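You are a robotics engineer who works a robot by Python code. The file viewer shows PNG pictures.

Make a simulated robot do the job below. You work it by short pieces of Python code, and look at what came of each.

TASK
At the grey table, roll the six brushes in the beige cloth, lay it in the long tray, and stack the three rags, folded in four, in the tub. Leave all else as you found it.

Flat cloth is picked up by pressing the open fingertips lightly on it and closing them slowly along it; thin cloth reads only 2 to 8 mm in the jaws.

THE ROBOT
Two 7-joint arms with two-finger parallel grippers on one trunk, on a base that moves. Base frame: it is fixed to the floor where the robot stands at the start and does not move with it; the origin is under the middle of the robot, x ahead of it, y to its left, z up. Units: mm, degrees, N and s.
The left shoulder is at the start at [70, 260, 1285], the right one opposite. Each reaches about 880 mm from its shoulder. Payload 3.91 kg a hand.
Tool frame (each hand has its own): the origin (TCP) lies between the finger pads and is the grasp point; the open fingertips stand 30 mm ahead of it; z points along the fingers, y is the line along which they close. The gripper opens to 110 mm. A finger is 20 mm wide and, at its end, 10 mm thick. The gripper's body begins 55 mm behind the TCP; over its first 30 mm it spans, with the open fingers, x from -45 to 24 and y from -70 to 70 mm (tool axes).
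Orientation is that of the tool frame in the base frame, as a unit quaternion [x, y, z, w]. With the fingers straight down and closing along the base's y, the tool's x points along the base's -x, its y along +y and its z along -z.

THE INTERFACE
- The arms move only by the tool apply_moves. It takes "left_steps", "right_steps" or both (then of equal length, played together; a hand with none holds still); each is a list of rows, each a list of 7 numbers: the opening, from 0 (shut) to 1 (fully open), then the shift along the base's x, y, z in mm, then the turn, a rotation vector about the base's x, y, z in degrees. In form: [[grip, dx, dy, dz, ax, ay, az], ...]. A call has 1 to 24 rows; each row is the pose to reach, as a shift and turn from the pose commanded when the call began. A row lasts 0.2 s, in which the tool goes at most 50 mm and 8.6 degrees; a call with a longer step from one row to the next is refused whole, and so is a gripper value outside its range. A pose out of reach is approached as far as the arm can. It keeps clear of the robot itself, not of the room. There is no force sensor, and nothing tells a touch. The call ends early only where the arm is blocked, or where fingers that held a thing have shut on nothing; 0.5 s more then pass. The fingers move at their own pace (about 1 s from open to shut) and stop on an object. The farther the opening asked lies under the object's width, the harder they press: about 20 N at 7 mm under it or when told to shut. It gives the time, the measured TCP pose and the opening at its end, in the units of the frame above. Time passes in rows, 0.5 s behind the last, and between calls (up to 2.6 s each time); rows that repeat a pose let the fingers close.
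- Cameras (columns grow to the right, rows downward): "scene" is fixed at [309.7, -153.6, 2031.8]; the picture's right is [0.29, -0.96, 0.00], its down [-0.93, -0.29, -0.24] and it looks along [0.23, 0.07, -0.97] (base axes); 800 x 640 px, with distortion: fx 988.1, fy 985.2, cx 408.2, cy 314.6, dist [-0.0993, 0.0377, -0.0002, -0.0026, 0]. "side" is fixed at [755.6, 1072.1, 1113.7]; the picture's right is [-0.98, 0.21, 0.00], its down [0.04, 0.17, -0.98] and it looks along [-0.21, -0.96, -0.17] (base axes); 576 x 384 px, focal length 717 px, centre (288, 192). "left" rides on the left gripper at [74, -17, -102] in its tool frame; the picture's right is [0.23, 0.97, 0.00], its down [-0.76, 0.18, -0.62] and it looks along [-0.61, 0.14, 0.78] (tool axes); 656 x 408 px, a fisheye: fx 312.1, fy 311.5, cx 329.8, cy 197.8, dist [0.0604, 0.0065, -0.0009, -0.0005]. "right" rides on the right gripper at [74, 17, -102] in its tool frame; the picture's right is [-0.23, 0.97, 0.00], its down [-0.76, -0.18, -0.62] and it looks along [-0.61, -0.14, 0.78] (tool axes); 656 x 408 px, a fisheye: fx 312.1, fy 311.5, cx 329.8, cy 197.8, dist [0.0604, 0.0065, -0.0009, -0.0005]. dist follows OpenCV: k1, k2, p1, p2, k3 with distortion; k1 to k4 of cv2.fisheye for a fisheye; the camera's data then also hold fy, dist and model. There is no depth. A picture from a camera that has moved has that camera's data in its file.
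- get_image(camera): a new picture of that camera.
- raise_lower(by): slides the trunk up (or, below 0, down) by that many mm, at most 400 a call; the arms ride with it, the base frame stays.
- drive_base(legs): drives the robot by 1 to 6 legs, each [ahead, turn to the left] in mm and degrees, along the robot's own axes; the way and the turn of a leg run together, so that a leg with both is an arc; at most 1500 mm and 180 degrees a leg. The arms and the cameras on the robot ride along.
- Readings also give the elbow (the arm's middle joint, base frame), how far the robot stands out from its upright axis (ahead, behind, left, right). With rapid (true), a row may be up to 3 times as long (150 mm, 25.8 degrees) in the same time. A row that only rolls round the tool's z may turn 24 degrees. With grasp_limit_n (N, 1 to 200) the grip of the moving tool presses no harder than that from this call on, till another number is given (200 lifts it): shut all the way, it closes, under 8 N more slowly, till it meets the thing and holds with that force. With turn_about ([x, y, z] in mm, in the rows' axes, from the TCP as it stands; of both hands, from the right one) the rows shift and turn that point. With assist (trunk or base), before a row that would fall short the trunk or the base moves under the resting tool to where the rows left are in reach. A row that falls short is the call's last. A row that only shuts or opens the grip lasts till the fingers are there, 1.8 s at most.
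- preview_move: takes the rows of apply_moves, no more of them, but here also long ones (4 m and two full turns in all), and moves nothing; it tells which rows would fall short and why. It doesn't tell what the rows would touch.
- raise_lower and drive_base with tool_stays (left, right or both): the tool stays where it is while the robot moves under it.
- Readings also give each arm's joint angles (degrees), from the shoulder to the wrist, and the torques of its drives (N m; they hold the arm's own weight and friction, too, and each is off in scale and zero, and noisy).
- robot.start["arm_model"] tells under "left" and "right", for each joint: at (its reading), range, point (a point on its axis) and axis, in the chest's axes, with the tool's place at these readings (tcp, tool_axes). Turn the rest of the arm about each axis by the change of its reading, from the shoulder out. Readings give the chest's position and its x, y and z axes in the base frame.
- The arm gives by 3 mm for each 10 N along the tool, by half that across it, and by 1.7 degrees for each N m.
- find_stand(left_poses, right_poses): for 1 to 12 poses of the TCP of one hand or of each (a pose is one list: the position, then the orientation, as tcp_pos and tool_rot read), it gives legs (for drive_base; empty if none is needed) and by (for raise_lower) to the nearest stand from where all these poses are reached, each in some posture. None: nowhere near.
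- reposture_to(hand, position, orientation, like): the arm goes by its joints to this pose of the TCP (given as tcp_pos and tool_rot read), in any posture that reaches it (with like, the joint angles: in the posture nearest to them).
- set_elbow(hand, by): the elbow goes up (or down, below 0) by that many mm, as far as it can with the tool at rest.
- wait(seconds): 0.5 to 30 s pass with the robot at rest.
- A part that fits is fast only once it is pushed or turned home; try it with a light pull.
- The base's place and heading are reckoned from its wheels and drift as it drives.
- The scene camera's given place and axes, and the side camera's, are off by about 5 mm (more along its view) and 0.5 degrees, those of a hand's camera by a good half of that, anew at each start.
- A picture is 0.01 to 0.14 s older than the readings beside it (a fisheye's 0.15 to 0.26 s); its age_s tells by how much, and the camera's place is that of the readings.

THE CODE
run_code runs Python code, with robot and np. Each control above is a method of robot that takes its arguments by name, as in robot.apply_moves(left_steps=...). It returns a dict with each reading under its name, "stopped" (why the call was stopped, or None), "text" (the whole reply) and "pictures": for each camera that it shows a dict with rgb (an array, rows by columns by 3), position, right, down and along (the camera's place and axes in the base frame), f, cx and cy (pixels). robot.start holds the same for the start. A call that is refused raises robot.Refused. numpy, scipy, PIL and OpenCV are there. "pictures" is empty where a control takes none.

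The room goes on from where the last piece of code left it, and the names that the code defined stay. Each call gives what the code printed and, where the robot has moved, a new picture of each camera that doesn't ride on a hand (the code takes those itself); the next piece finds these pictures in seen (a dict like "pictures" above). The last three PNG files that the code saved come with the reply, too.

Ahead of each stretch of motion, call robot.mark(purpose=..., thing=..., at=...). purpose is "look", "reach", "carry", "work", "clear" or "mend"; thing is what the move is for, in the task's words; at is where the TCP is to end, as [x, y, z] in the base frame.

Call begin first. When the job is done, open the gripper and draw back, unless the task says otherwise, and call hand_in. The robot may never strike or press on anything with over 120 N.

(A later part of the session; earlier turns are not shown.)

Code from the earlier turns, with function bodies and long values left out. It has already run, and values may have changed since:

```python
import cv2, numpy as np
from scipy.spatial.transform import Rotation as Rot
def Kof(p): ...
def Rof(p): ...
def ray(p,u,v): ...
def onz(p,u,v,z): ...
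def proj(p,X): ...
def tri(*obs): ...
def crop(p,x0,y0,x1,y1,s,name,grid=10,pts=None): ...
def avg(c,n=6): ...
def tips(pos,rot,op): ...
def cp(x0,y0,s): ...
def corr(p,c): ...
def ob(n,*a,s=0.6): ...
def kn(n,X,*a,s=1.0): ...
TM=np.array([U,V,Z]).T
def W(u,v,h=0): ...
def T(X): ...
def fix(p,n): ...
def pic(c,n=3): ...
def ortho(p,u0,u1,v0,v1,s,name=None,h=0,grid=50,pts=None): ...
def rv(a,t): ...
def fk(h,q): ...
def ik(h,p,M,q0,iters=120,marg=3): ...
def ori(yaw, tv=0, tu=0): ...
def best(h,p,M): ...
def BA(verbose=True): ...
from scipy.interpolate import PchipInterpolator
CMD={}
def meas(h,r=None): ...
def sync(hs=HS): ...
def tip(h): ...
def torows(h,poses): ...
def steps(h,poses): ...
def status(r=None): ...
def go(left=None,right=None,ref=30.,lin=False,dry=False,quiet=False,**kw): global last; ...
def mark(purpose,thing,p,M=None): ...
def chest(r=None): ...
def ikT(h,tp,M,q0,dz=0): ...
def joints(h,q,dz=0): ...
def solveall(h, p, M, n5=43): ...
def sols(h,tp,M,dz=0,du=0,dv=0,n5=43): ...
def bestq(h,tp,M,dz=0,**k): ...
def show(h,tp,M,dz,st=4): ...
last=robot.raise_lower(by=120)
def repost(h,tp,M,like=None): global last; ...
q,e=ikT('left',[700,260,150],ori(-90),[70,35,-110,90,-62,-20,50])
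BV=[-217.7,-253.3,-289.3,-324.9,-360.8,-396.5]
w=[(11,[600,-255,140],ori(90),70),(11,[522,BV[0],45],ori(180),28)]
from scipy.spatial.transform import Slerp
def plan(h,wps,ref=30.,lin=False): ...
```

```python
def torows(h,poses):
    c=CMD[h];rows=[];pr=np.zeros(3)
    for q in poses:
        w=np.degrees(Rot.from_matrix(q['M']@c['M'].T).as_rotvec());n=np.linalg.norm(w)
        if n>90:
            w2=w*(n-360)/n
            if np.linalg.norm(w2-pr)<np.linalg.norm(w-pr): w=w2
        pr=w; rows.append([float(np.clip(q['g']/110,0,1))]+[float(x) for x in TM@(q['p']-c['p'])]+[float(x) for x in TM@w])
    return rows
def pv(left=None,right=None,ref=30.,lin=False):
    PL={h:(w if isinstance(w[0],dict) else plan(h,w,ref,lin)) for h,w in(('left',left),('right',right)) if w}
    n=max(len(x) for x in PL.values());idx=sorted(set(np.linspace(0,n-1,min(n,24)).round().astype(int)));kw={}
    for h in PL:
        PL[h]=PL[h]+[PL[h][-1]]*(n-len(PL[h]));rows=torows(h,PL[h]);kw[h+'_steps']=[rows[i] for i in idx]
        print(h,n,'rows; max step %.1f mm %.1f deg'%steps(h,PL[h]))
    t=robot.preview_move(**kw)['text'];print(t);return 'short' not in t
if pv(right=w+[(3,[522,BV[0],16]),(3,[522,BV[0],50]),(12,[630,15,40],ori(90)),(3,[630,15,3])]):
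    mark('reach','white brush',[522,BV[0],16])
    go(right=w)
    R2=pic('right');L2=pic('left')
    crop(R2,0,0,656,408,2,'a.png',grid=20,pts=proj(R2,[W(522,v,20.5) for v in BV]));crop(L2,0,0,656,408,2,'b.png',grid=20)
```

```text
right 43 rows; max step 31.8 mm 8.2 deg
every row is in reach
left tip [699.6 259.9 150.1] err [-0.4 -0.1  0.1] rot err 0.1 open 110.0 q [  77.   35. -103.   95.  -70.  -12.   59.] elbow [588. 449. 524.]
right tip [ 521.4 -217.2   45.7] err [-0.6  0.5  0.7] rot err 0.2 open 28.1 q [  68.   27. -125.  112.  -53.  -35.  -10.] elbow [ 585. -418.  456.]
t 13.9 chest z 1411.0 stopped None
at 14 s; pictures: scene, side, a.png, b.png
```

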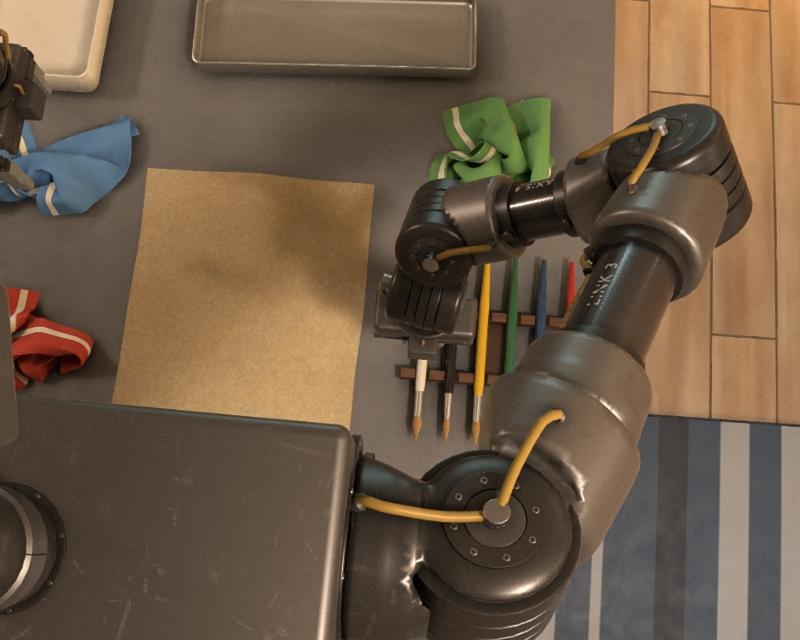

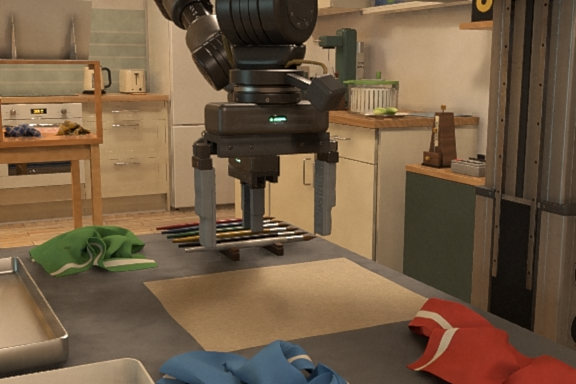

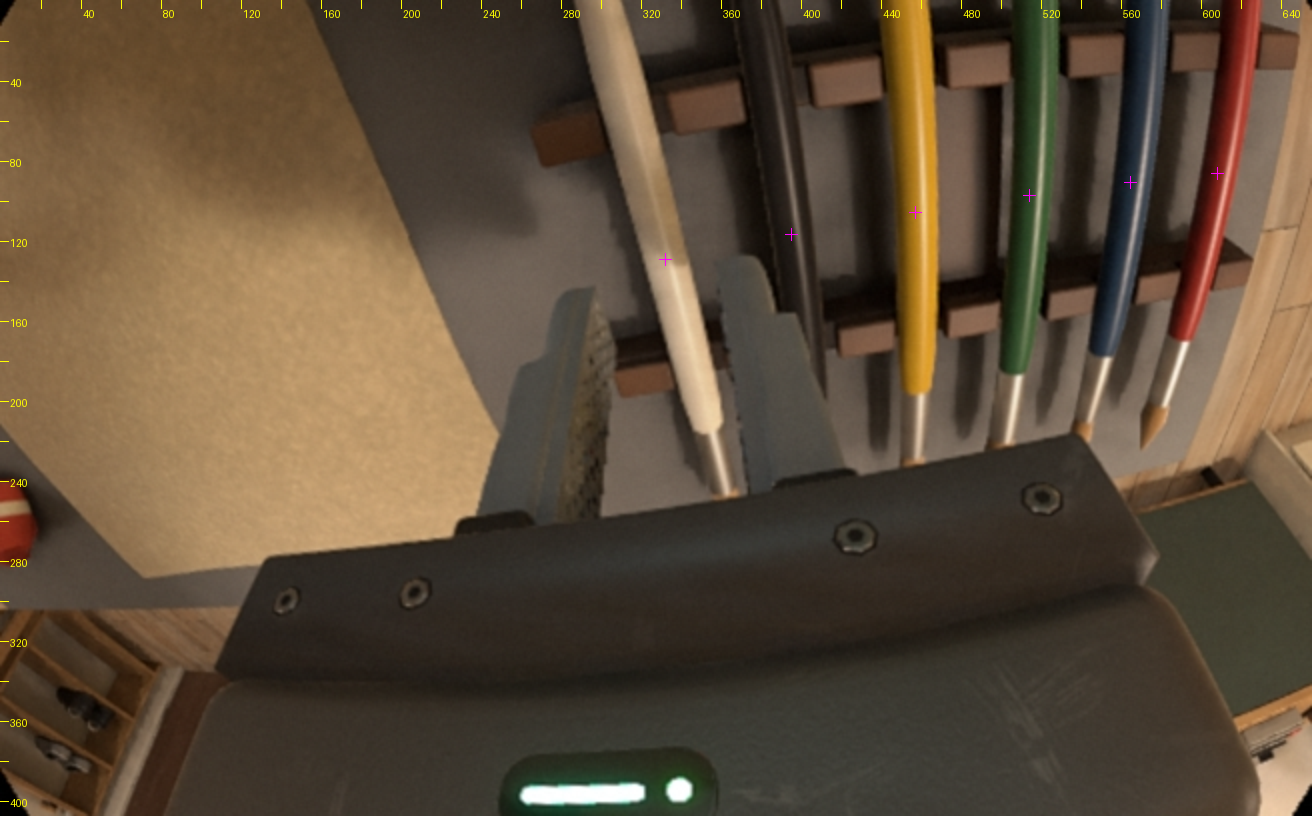

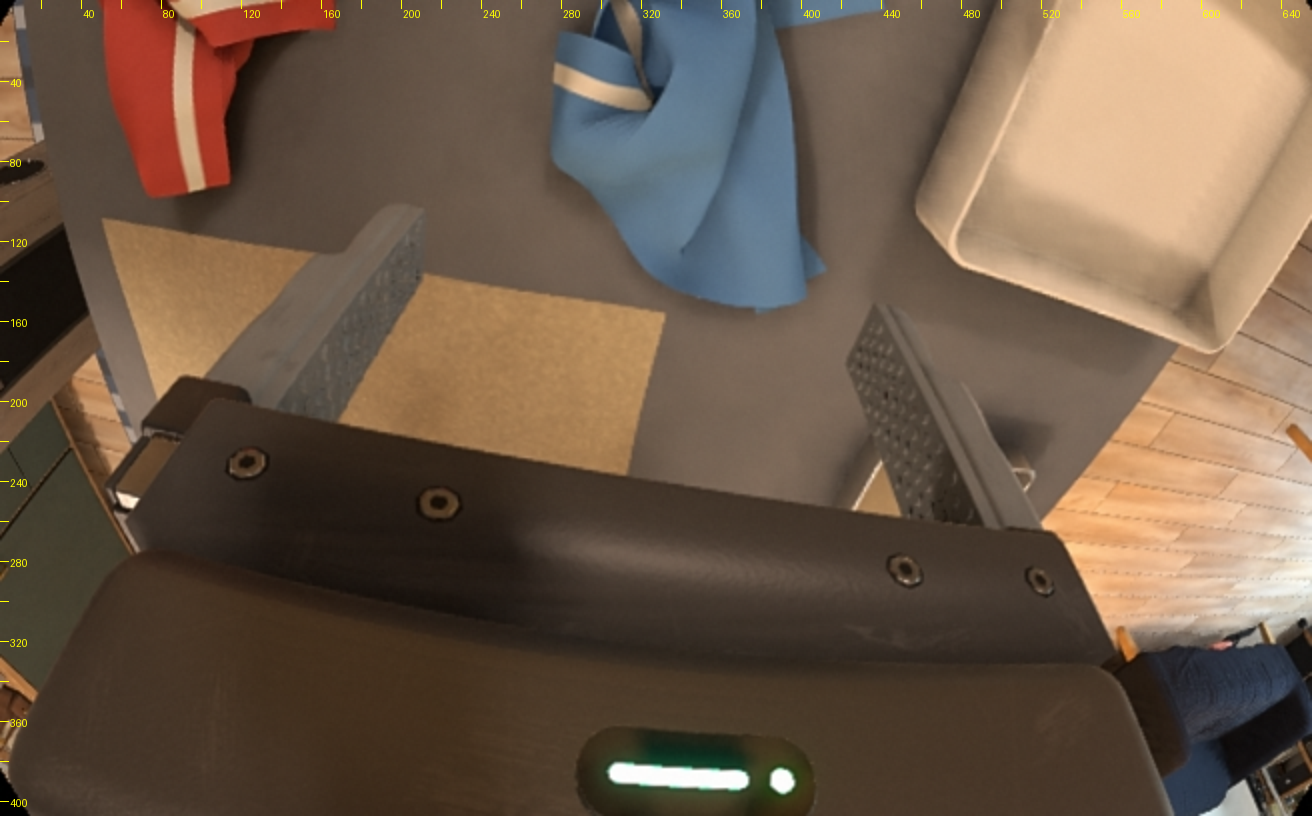

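```python
crop(R2,260,0,640,240,4,'a.png')
go(right=[(3,[522.5,BV[0]-.3,14.8]),(1,None,None,28),(3,None,None,4),(1,)],grasp_limit_n=12)
mark('carry','white brush',[650,15,3],ori(90))
go(right=[(3,[524,BV[0]+3,48]),(12,[650,15,25],ori(90))])
R3=pic('right');crop(R3,0,0,656,408,2,'b.png',grid=20)
D3=pic('side');crop(D3,120,180,440,370,5,'c.png')
```

```text
left tip [699.7 260.  149.8] err [-0.3 -0.  -0.2] rot err 0.1 open 110.0 q [  77.   35. -103.   95.  -70.  -12.   59.] elbow [588. 449. 524.]
right tip [ 522.6 -217.8   15.4] err [0.1 0.2 0.6] rot err 0.2 open 10.9 q [  64.   27. -125.  107.  -49.  -35.  -16.] elbow [ 576. -415.  436.]
t 17.0 chest z 1411.0 stopped None
left tip [699.6 260.9 149.7] err [-0.4  0.9 -0.3] rot err 0.1 open 110.0 q [  77.   35. -103.   95.  -70.  -12.   59.] elbow [588. 449. 524.]
right tip [649.8  15.6  25.5] err [-0.2  0.6  0.5] rot err 0.4 open 10.9 q [  60.   -7. -104.   59.  -66.  -21.   66.] elbow [ 589. -190.  412.]
t 20.5 chest z 1411.2 stopped None
at 21 s; pictures: scene, side, a.png, b.png, c.png
```

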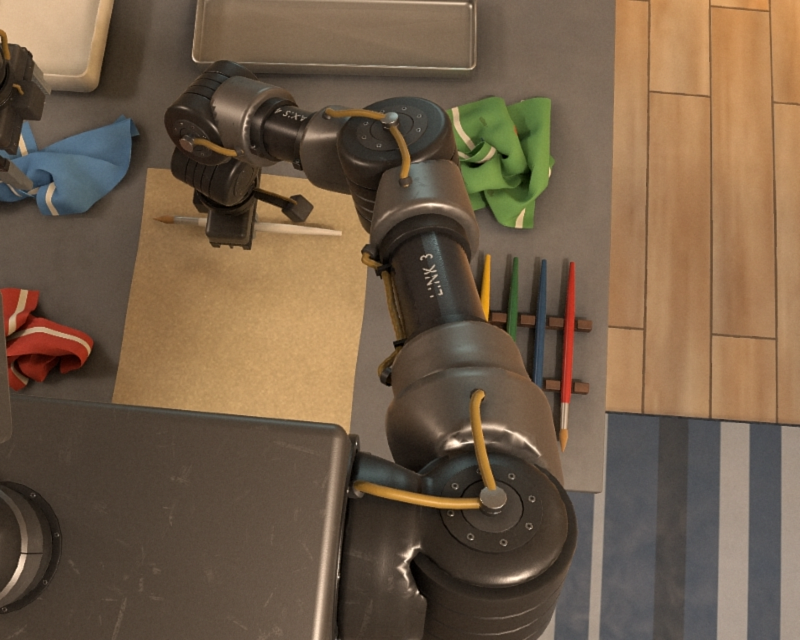

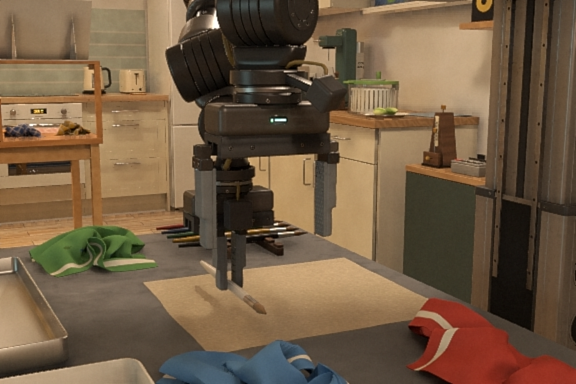

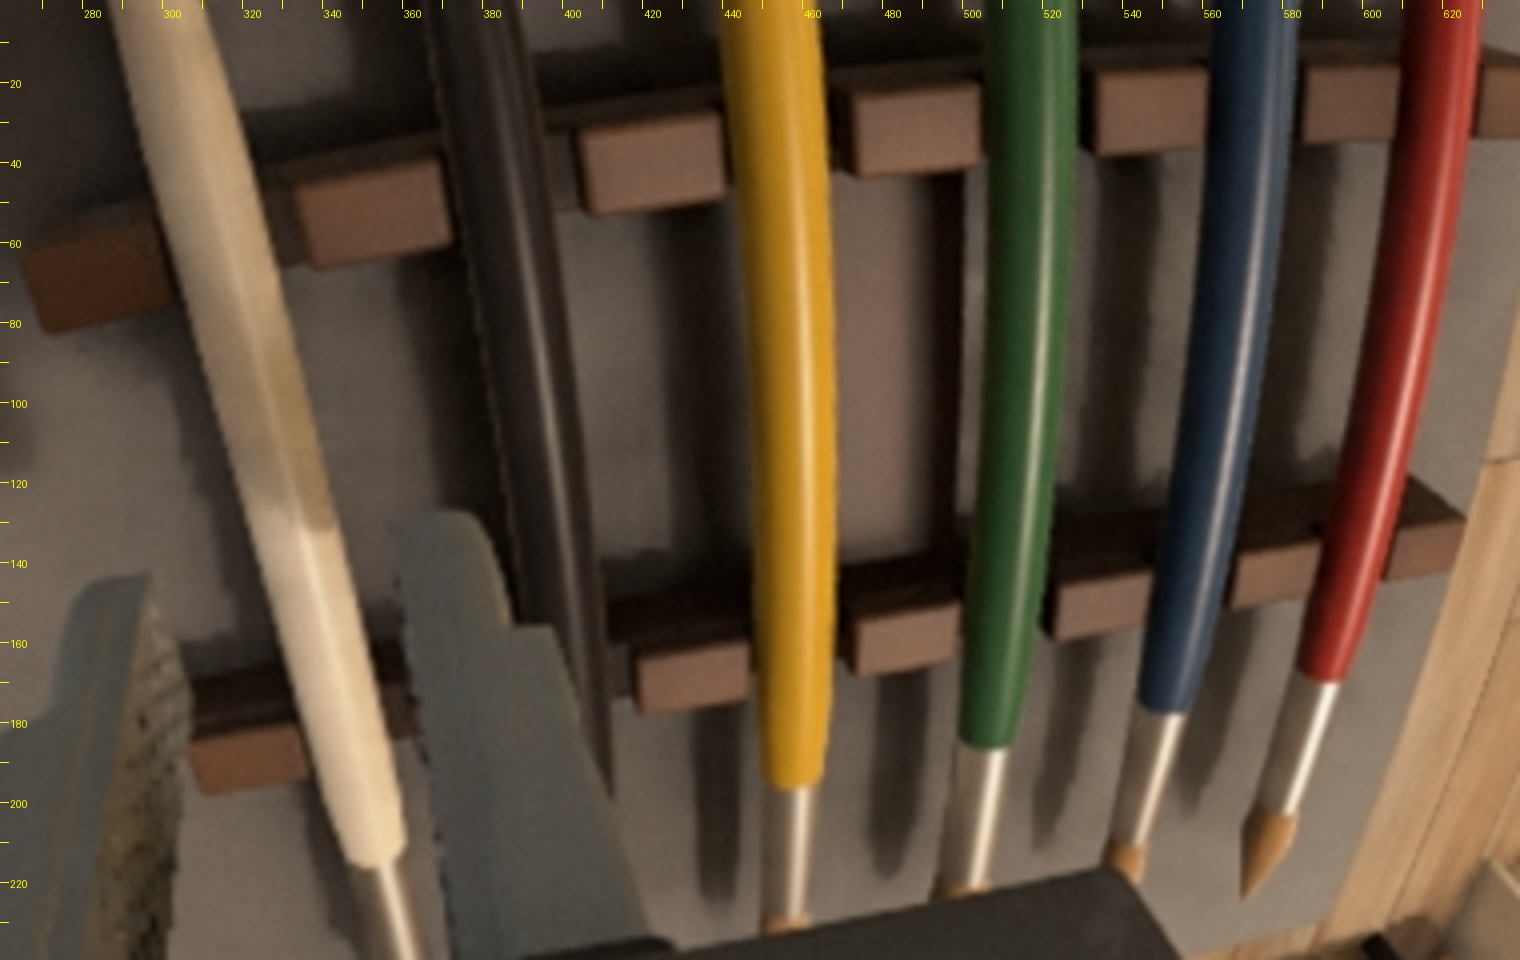

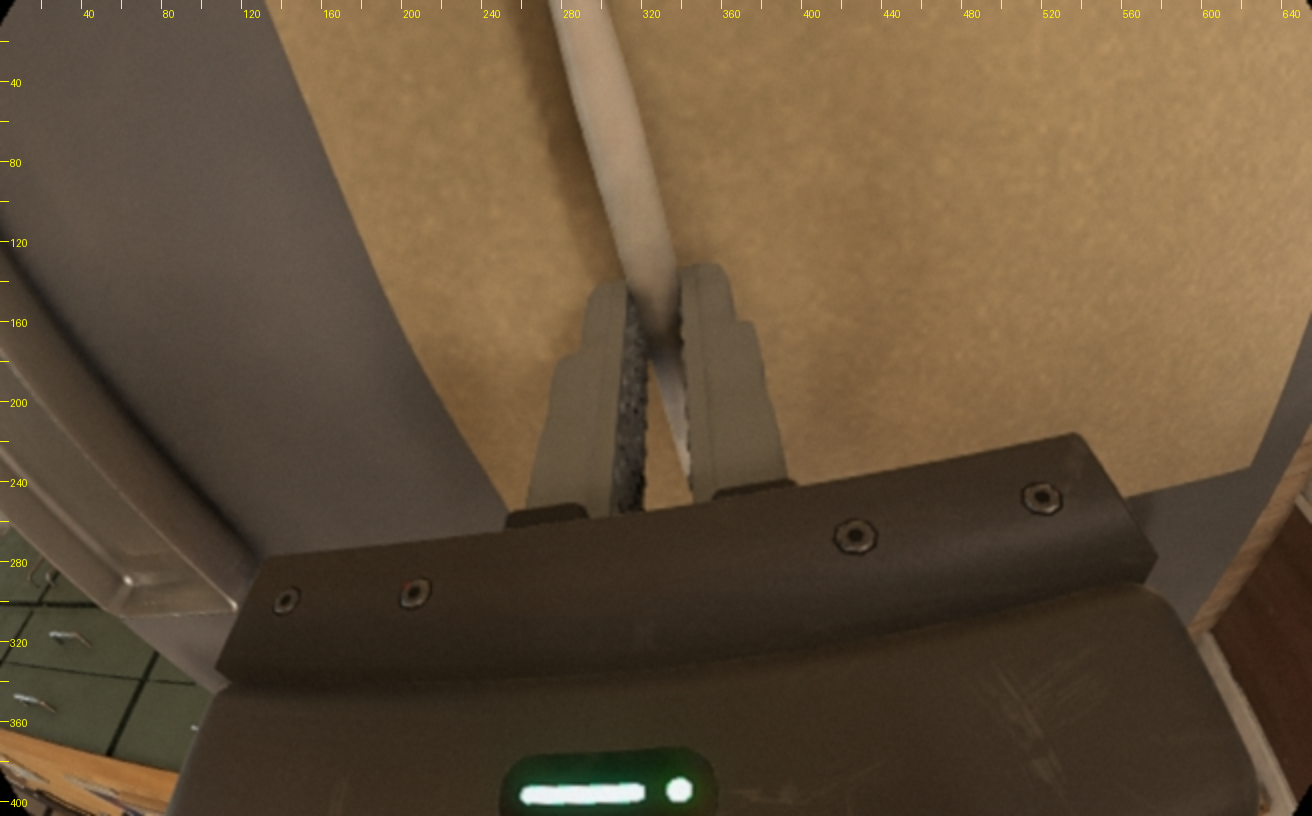

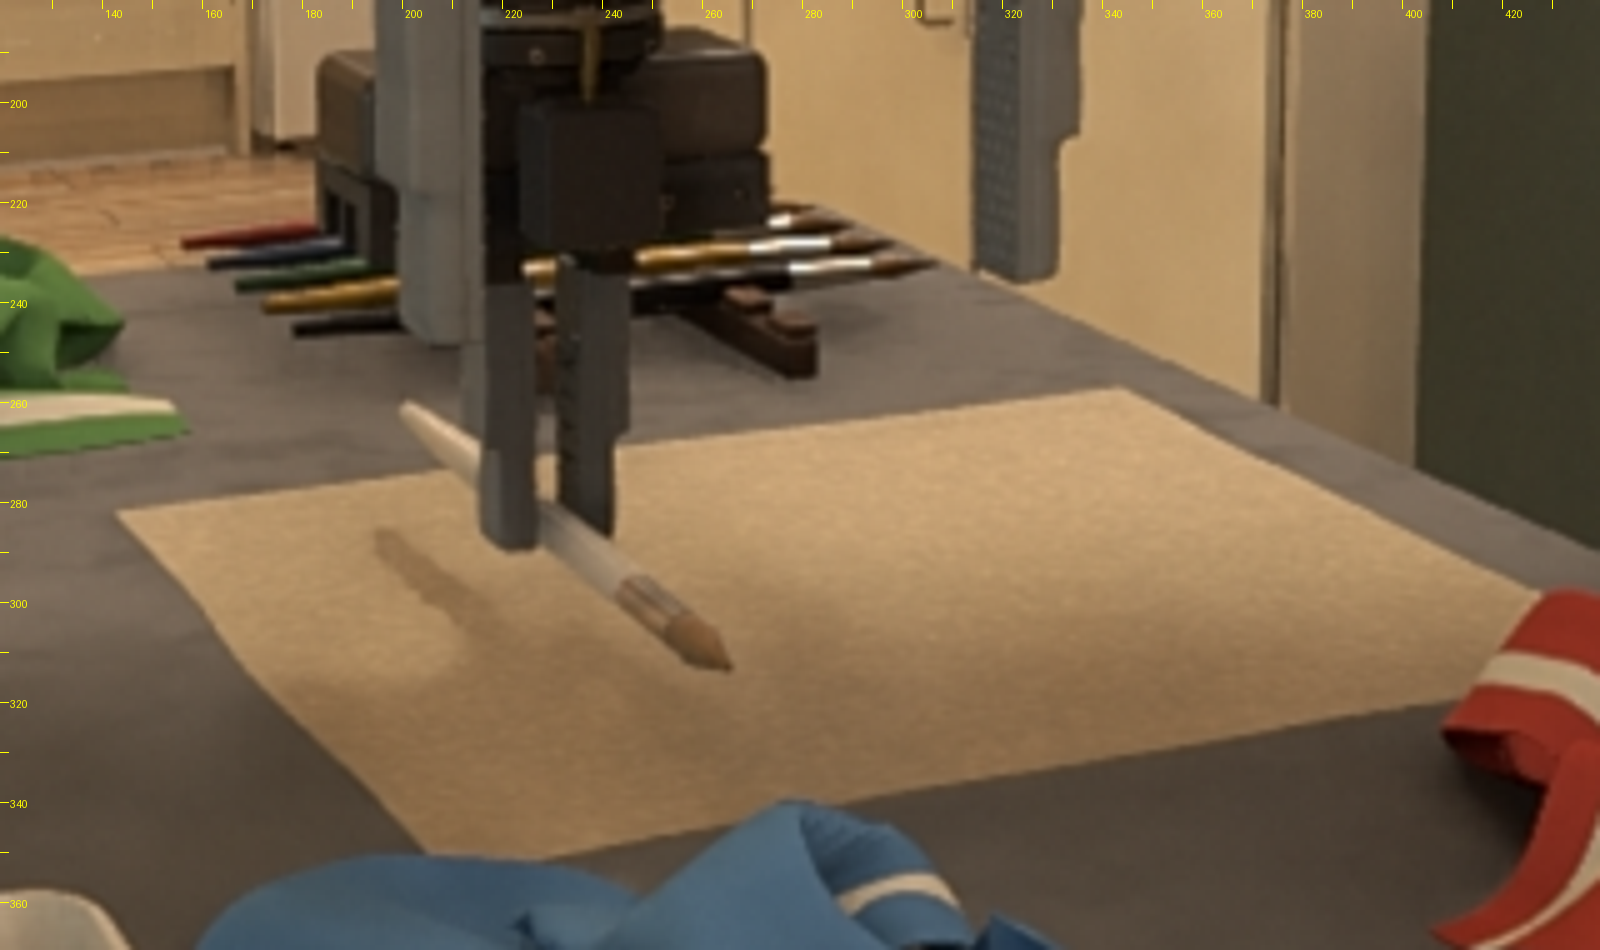

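```python
PU=[661,635.5,610,584.5]
go(right=[(3,[PU[0],15,3.0]),(1,),(2,None,None,17)],quiet=True)
mark('reach','yellow brush',[522,BV[2],15],ori(180))
go(right=[(3,[PU[0]-2,12,40],None,20),(12,[522.5,BV[2],40],ori(180),28)])
S4=pic('scene');D4=pic('side');R4=pic('right')
ortho(S4,380,780,-200,200,3,'a.png',h=7)
crop(D4,120,180,440,370,5,'c.png')
crop(R4,0,0,656,408,2,'b.png',grid=20,pts=proj(R4,[W(522,v,20.5) for v in BV]))
```

```text
left tip [699.2 259.2 150.4] err [-0.8 -0.8  0.4] rot err 0.2 open 110.0 q [  77.   35. -103.   95.  -70.  -12.   59.] elbow [588. 448. 524.]
right tip [ 521.8 -289.5   39.1] err [-0.7 -0.2 -0.9] rot err 0.2 open 28.9 q [  66.   40. -124.  112.  -47.  -34.  -26.] elbow [ 542. -490.  464.]
t 27.1 chest z 1412.1 stopped None
at 27 s; pictures: scene, side, a.png, c.png, b.png
```

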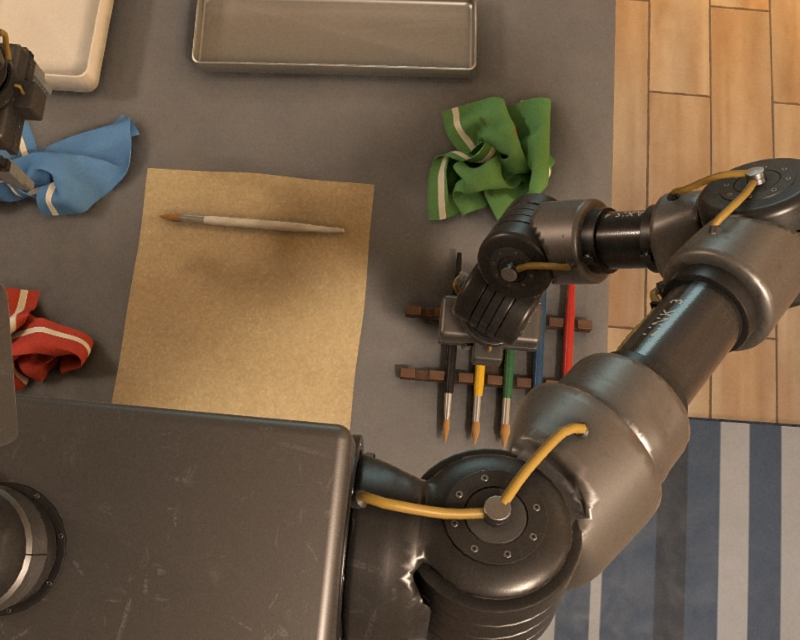

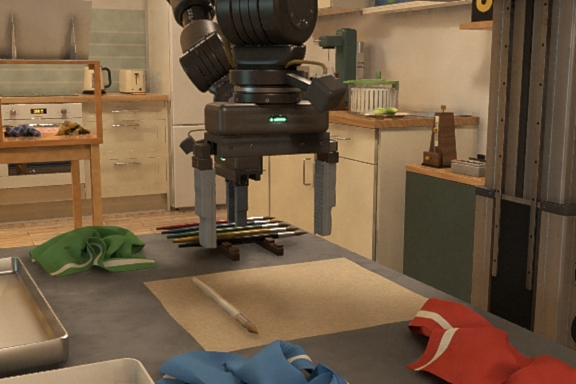

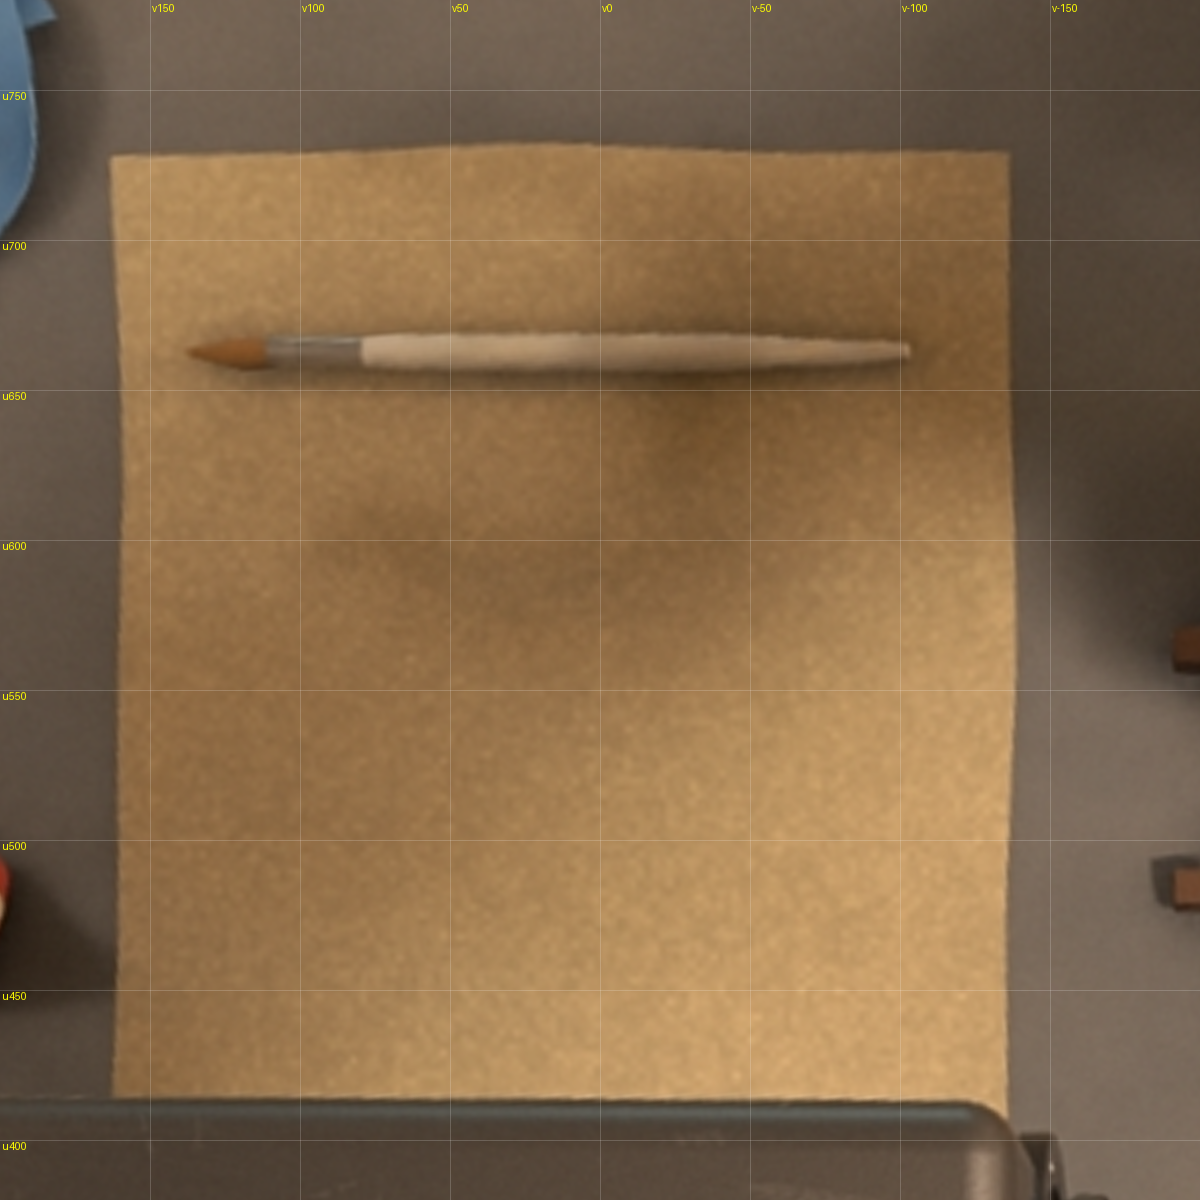

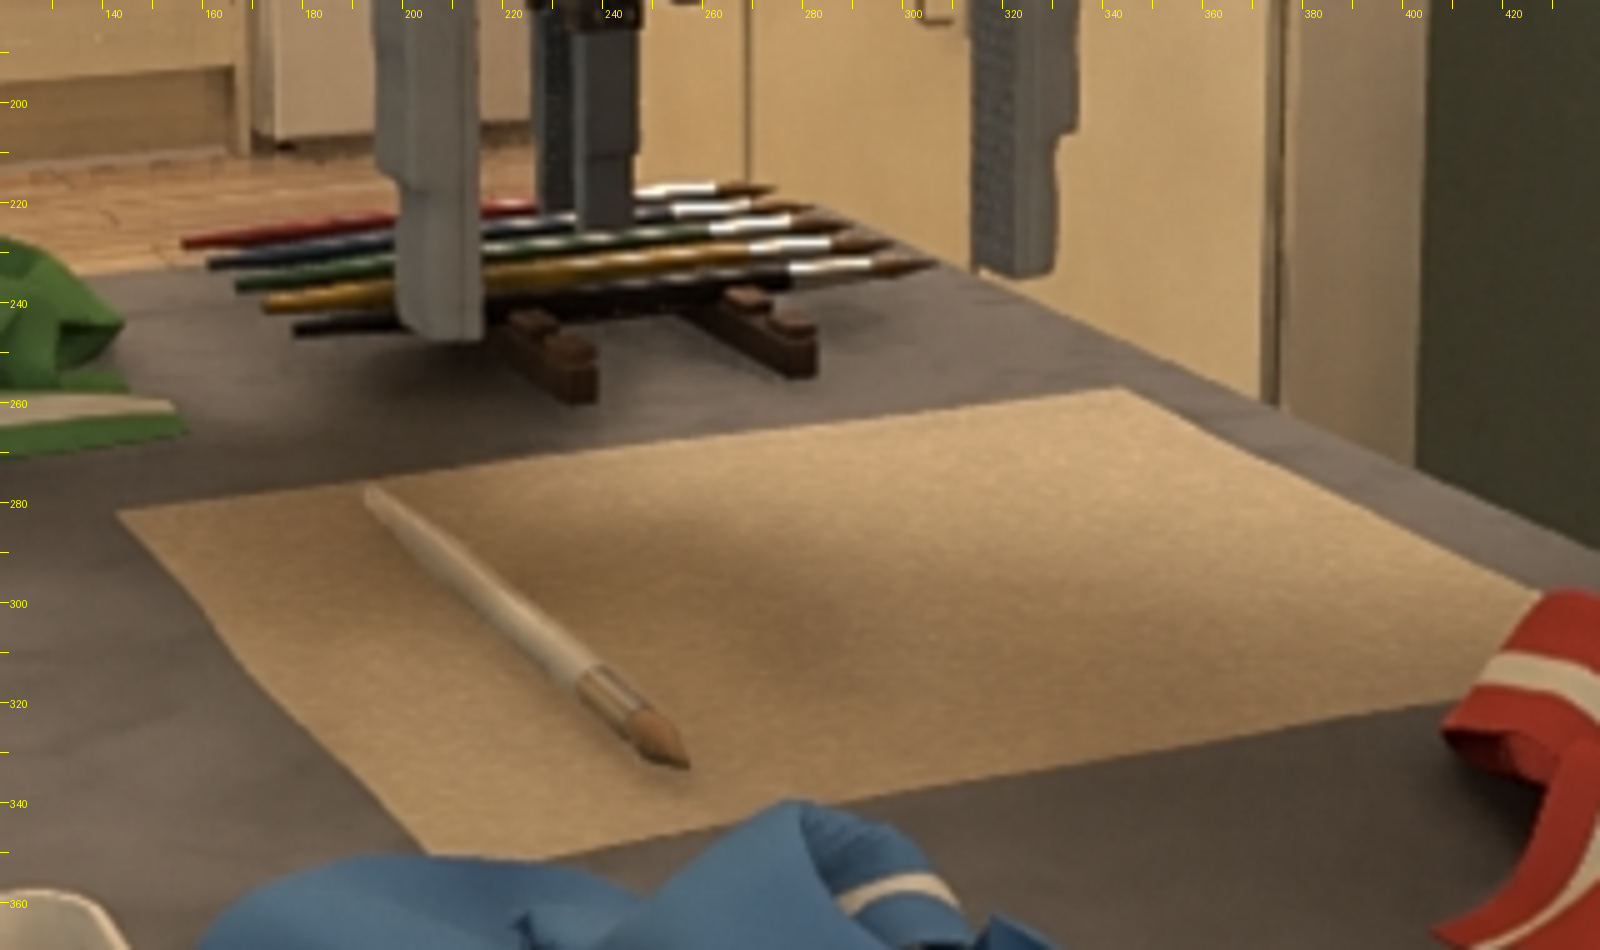

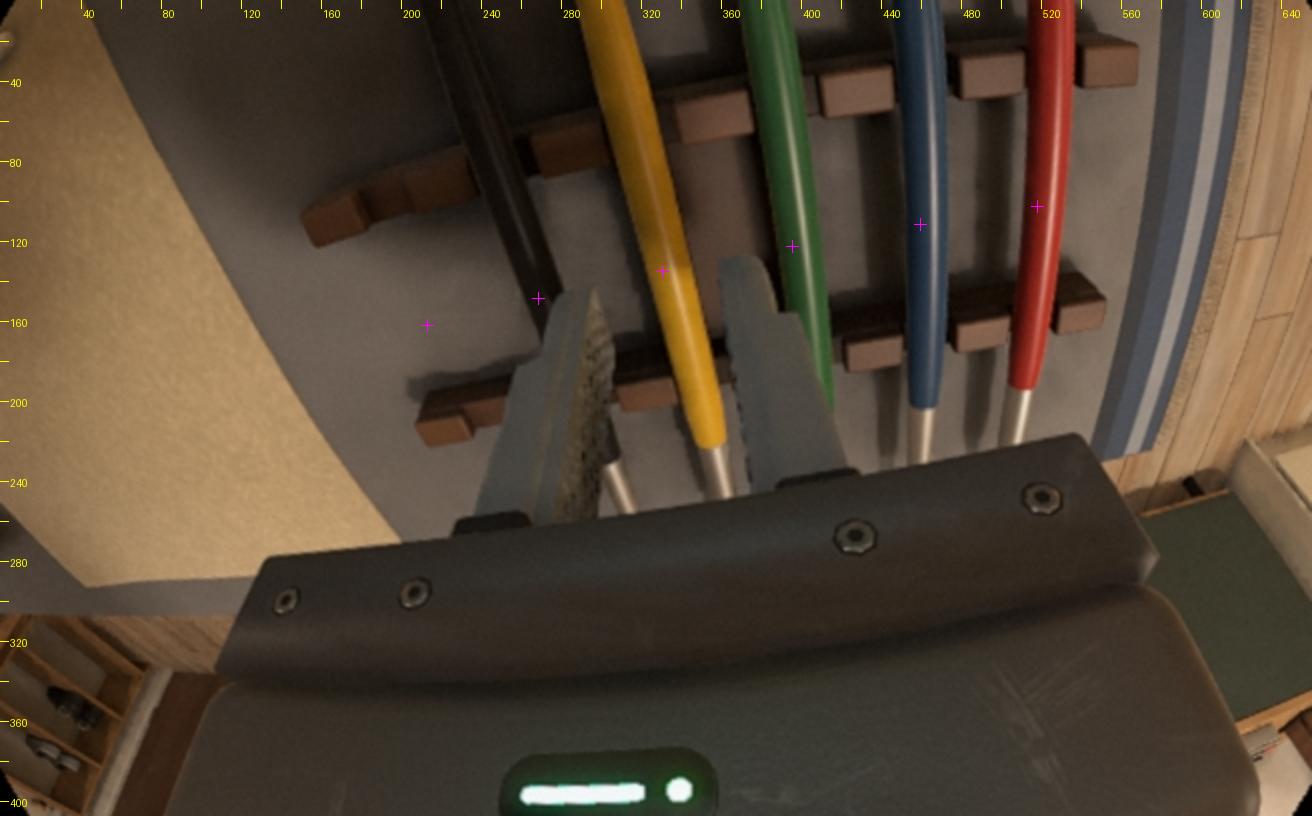

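```python
CN_=['white','black','yellow','green','blue','red']
def pickb(i,dv=-1.0,h=15.2):
    go(right=[(3,[522.5,BV[i]+dv,h]),(1,None,None,28),(3,None,None,4),(1,)],grasp_limit_n=12,quiet=True)
    print(CN_[i],'open',last['right_opening'],meas('right')[0]-[0,0,30]); assert 8<last['right_opening']<14
def carryb(i,u,h=3.0,v=13.5,rel=17,dv=-1.0):
    mark('carry',CN_[i]+' brush',[u,v,h],ori(90))
    go(right=[(3,[523,BV[i]+dv+2,50]),(12,[u,v,h+27],ori(90)),(3,[u,v,h]),(1,),(2,None,None,rel)],quiet=True)
    print(' placed',meas('right')[0]-[0,0,30])
def nextb(i,dv=-1.0):
    mark('reach',CN_[i]+' brush',[522,BV[i],15],ori(180)); t=tip('right')
    go(right=[(3,[t[0]-1,t[1]-2,t[2]+38],None,18),(12,[522.5,BV[i]+dv,42],ori(180),28)],quiet=True)
def look3(i=None):
    global S4,D4,R4
    S4=pic('scene');D4=pic('side');R4=pic('right')
    ortho(S4,500,780,-200,200,3,'a.png',h=7)
    crop(D4,120,180,440,370,4,'c.png')
    crop(R4,0,0,656,300,2,'b.png',grid=20,pts=proj(R4,[W(522,v,20.5) for v in BV]))
pickb(2,-1.3);carryb(2,PU[1]);nextb(3);look3()
```

```text
yellow open 10.9 [ 522.7 -289.9   14.7]
 placed [636.   13.6   2.1]
Traceback (most recent call last):
  File "code20", line 19, in <module>
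    pickb(2,-1.3);carryb(2,PU[1]);nextb(3);look3()
                                  ~~~~~^^^
  File "code20", line 12, in nextb
    go(right=[(3,[t[0]-1,t[1]-2,t[2]+38],None,18),(12,[522.5,BV[i]+dv,42],ori(180),28)],quiet=True)
    ~~^^^^^^^^^^^^^^^^^^^^^^^^^^^^^^^^^^^^^^^^^^^^^^^^^^^^^^^^^^^^^^^^^^^^^^^^^^^^^^^^^^^^^^^^^^^^^
  File "code11", line 50, in go
    elif not kw.get('rapid') and (a>50 or b>8.6): raise ValueError('step too long %s %.1f %.1f'%(h,a,b))
                                                  ^^^^^^^^^^^^^^^^^^^^^^^^^^^^^^^^^^^^^^^^^^^^^^^^^^^^^^
ValueError: step too long right 51.2 7.5
at 34 s; pictures: scene, side
```

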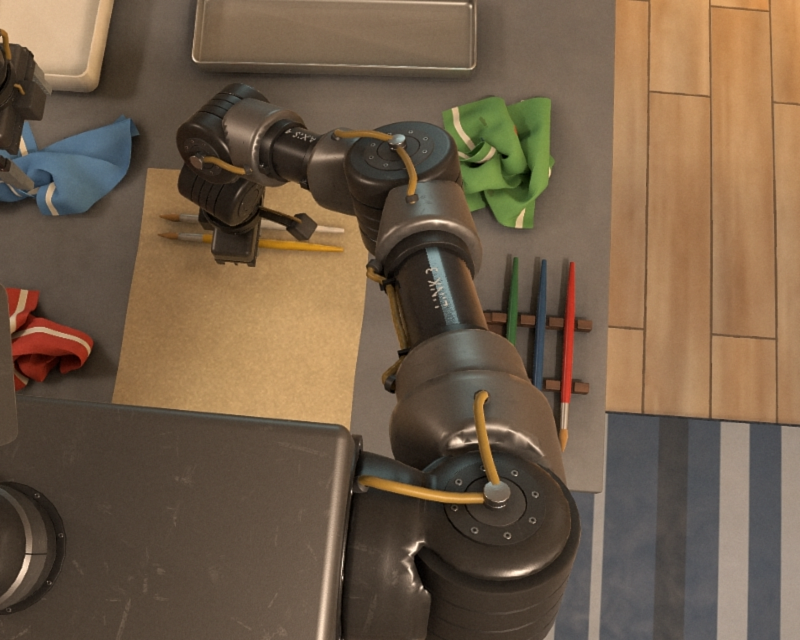

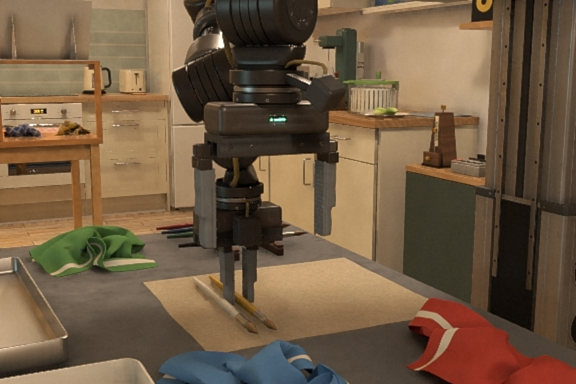

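```python
def nrows(i): return 12 if i<2 else 12+(i-1)
def carryb(i,u,h=3.0,v=13.5,rel=17,dv=-1.0):
    mark('carry',CN_[i]+' brush',[u,v,h],ori(90))
    go(right=[(3,[523,BV[i]+dv+2,50]),(nrows(i),[u,v,max(h+22,32)],ori(90)),(3,[u,v,h]),(1,),(2,None,None,rel)],quiet=True)
    print(' placed',meas('right')[0]-[0,0,30])
def nextb(i,dv=-1.0):
    mark('reach',CN_[i]+' brush',[522,BV[i],15],ori(180)); t=tip('right')
    go(right=[(3,[t[0]-1,t[1]-2,max(t[2]+28,41)]),(nrows(i),[522.5,BV[i]+dv,42],ori(180),28)],quiet=True)
nextb(3);look3()
```

```text
at 39 s; pictures: scene, side, a.png, c.png, b.png
```

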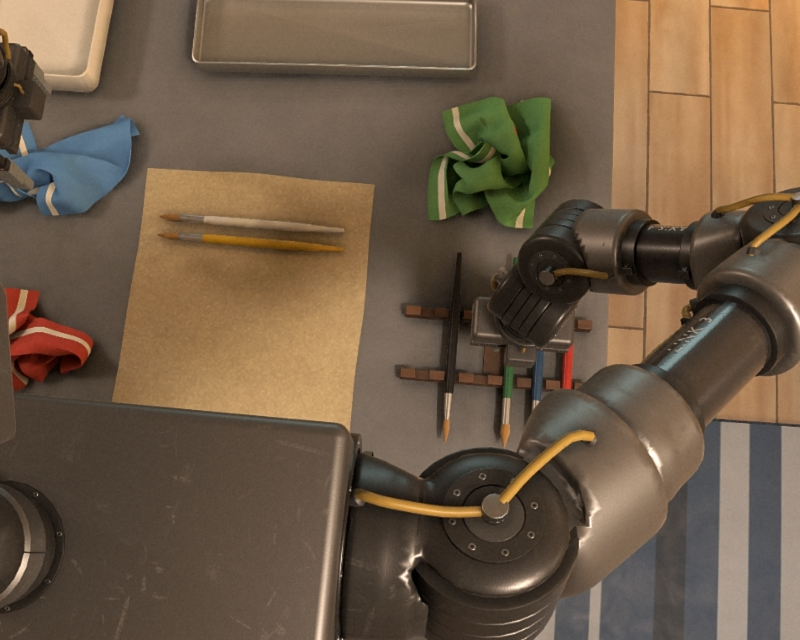

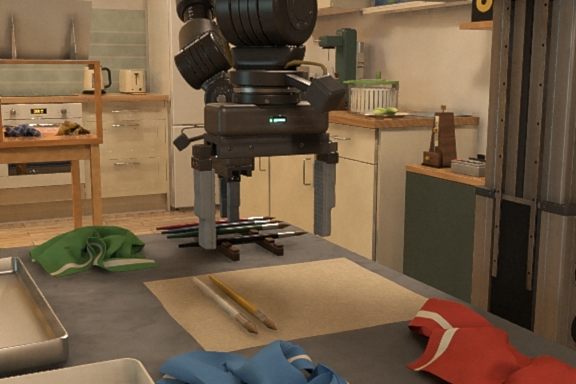

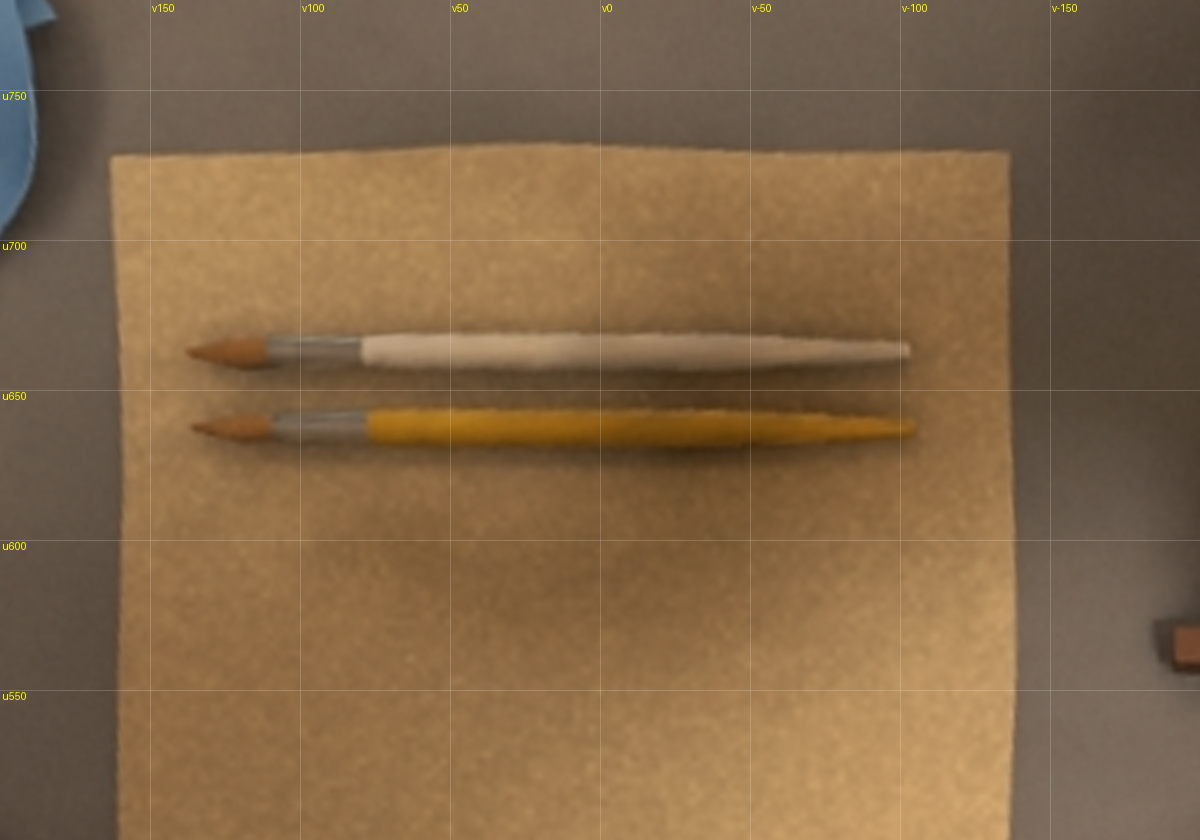

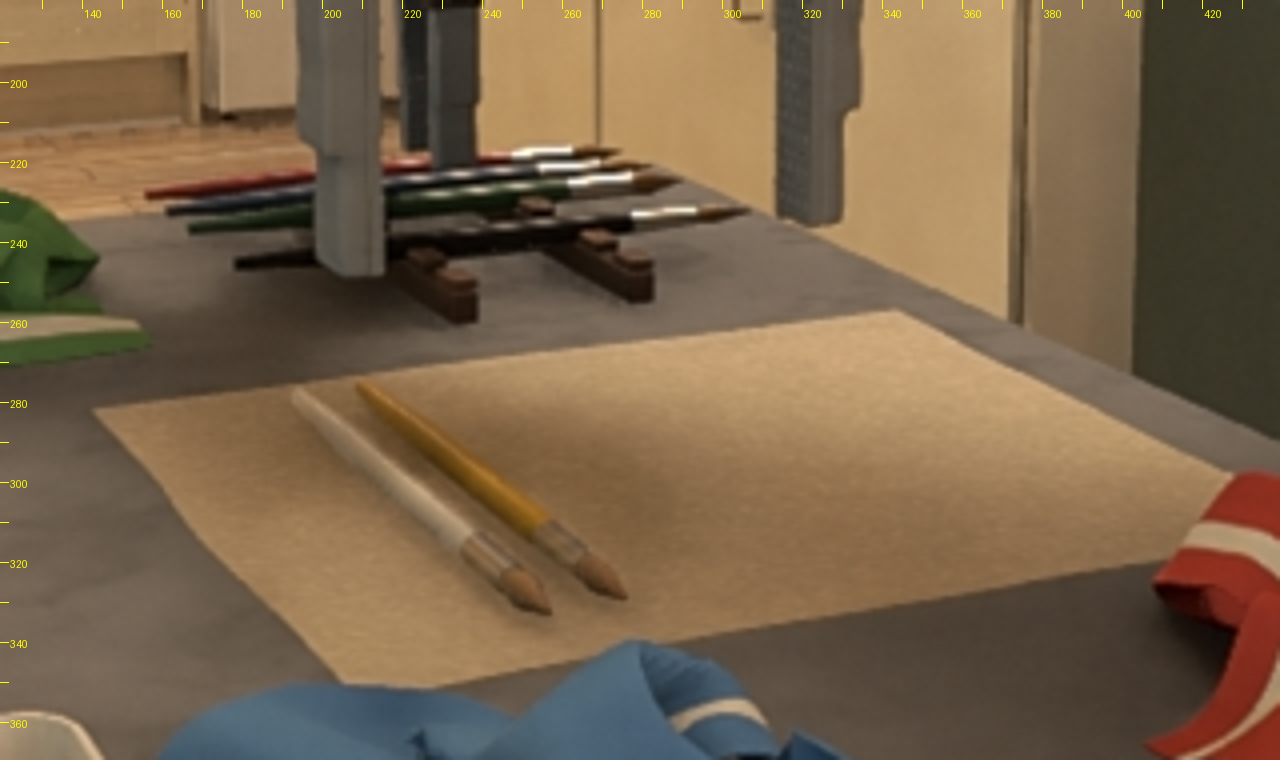

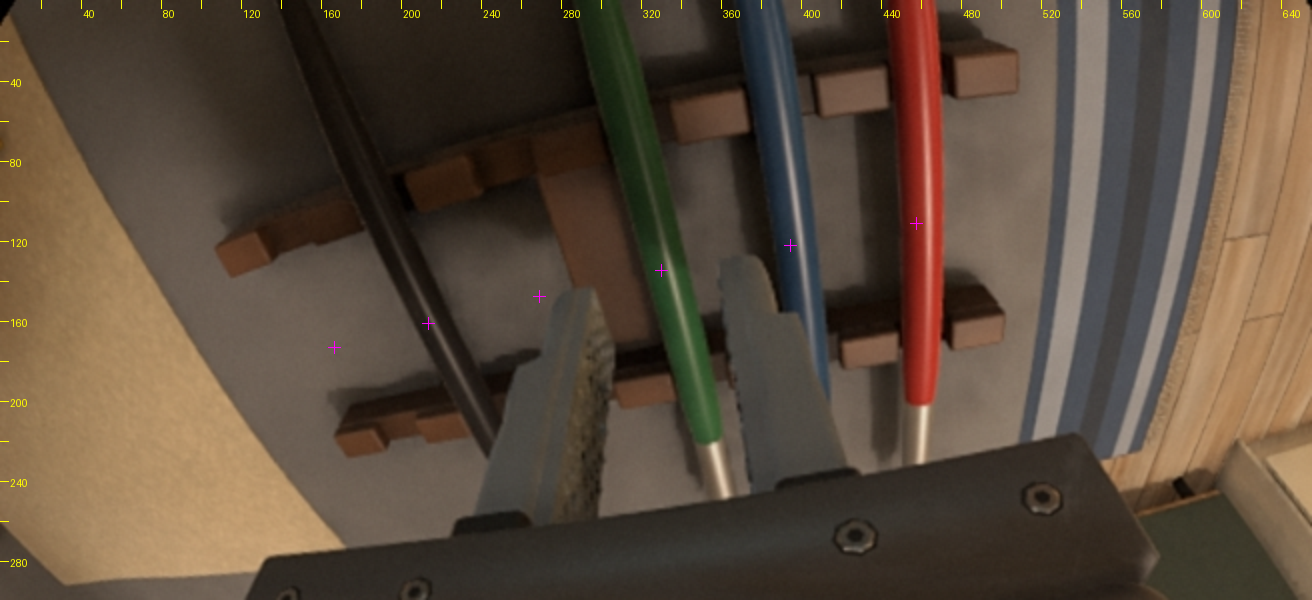

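```python
pickb(3,-1.5,15.5);carryb(3,PU[2],3.4);nextb(1);pickb(1,-1.0,15.5);carryb(1,PU[3],3.4)
mark('work','brushes, pushed together',[623,13,4],ori(90))
go(right=[(3,[586,13.5,24]),(4,[623,13.5,24],None,102)])
look3()
```

```text
green open 10.9 [ 522.8 -326.    14.6]
 placed [610.   14.    2.7]
black open 10.9 [ 522.6 -253.6   14.6]
t: 54.2
left_tcp_pos: [626.3, 406.6, 979.9]
left_tool_rot: [0.625, 0.781, 0.0, 0.001]
left_opening: 110.0
left_joint angles: [76.9, 35.2, -103.3, 94.6, -69.9, -12.4, 58.7]
left_joint torques: [21.28, 0.64, 7.28, 2.39, -0.06, -0.19, -0.04]
left_elbow: [476.0, 566.0, 1324.0]
right_tcp_pos: [565.7, -119.5, 879.3]
right_tool_rot: [1.0, 0.021, 0.002, -0.001]
right_opening: 5.5
right_joint angles: [66.9, 32.2, -122.9, 113.1, -53.2, -35.0, -4.8]
right_joint torques: [23.96, 0.19, 3.47, 3.05, 0.18, 0.23, 0.17]
right_elbow: [655.0, -310.0, 1259.0]
right joints allow a turn about the tool's z of: [180.0, -170.0]
trunk travel left (down, up): [-915.0, 25.0]
robot x, y, heading: [197.8, 38.1, 12.7]
stands out: [570.0, 280.0, 530.0, 520.0]
chest position: [197.9, 39.1, 1411.2]
chest axes: [[0.9762, 0.217, -0.0002], [-0.217, 0.9762, -0.0002], [0.0002, 0.0002, 1.0]]
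stopped in row 5 (right hand): the held thing left the tool; the commanded pose is now the measured one
Traceback (most recent call last):
  File "code22", line 2, in <module>
    pickb(3,-1.5,15.5);carryb(3,PU[2],3.4);nextb(1);pickb(1,-1.0,15.5);carryb(1,PU[3],3.4)
                                                                       ~~~~~~^^^^^^^^^^^^^
  File "code21", line 5, in carryb
    go(right=[(3,[523,BV[i]+dv+2,50]),(nrows(i),[u,v,max(h+22,32)],ori(90)),(3,[u,v,h]),(1,),(2,None,None,rel)],quiet=True)
    ~~^^^^^^^^^^^^^^^^^^^^^^^^^^^^^^^^^^^^^^^^^^^^^^^^^^^^^^^^^^^^^^^^^^^^^^^^^^^^^^^^^^^^^^^^^^^^^^^^^^^^^^^^^^^^^^^^^^^^^
  File "code11", line 59, in go
    print(last['text']); sync(list(PL)); raise RuntimeError('stopped')
                                         ^^^^^^^^^^^^^^^^^^^^^^^^^^^^^
RuntimeError: stopped
at 54 s; pictures: scene, side
```

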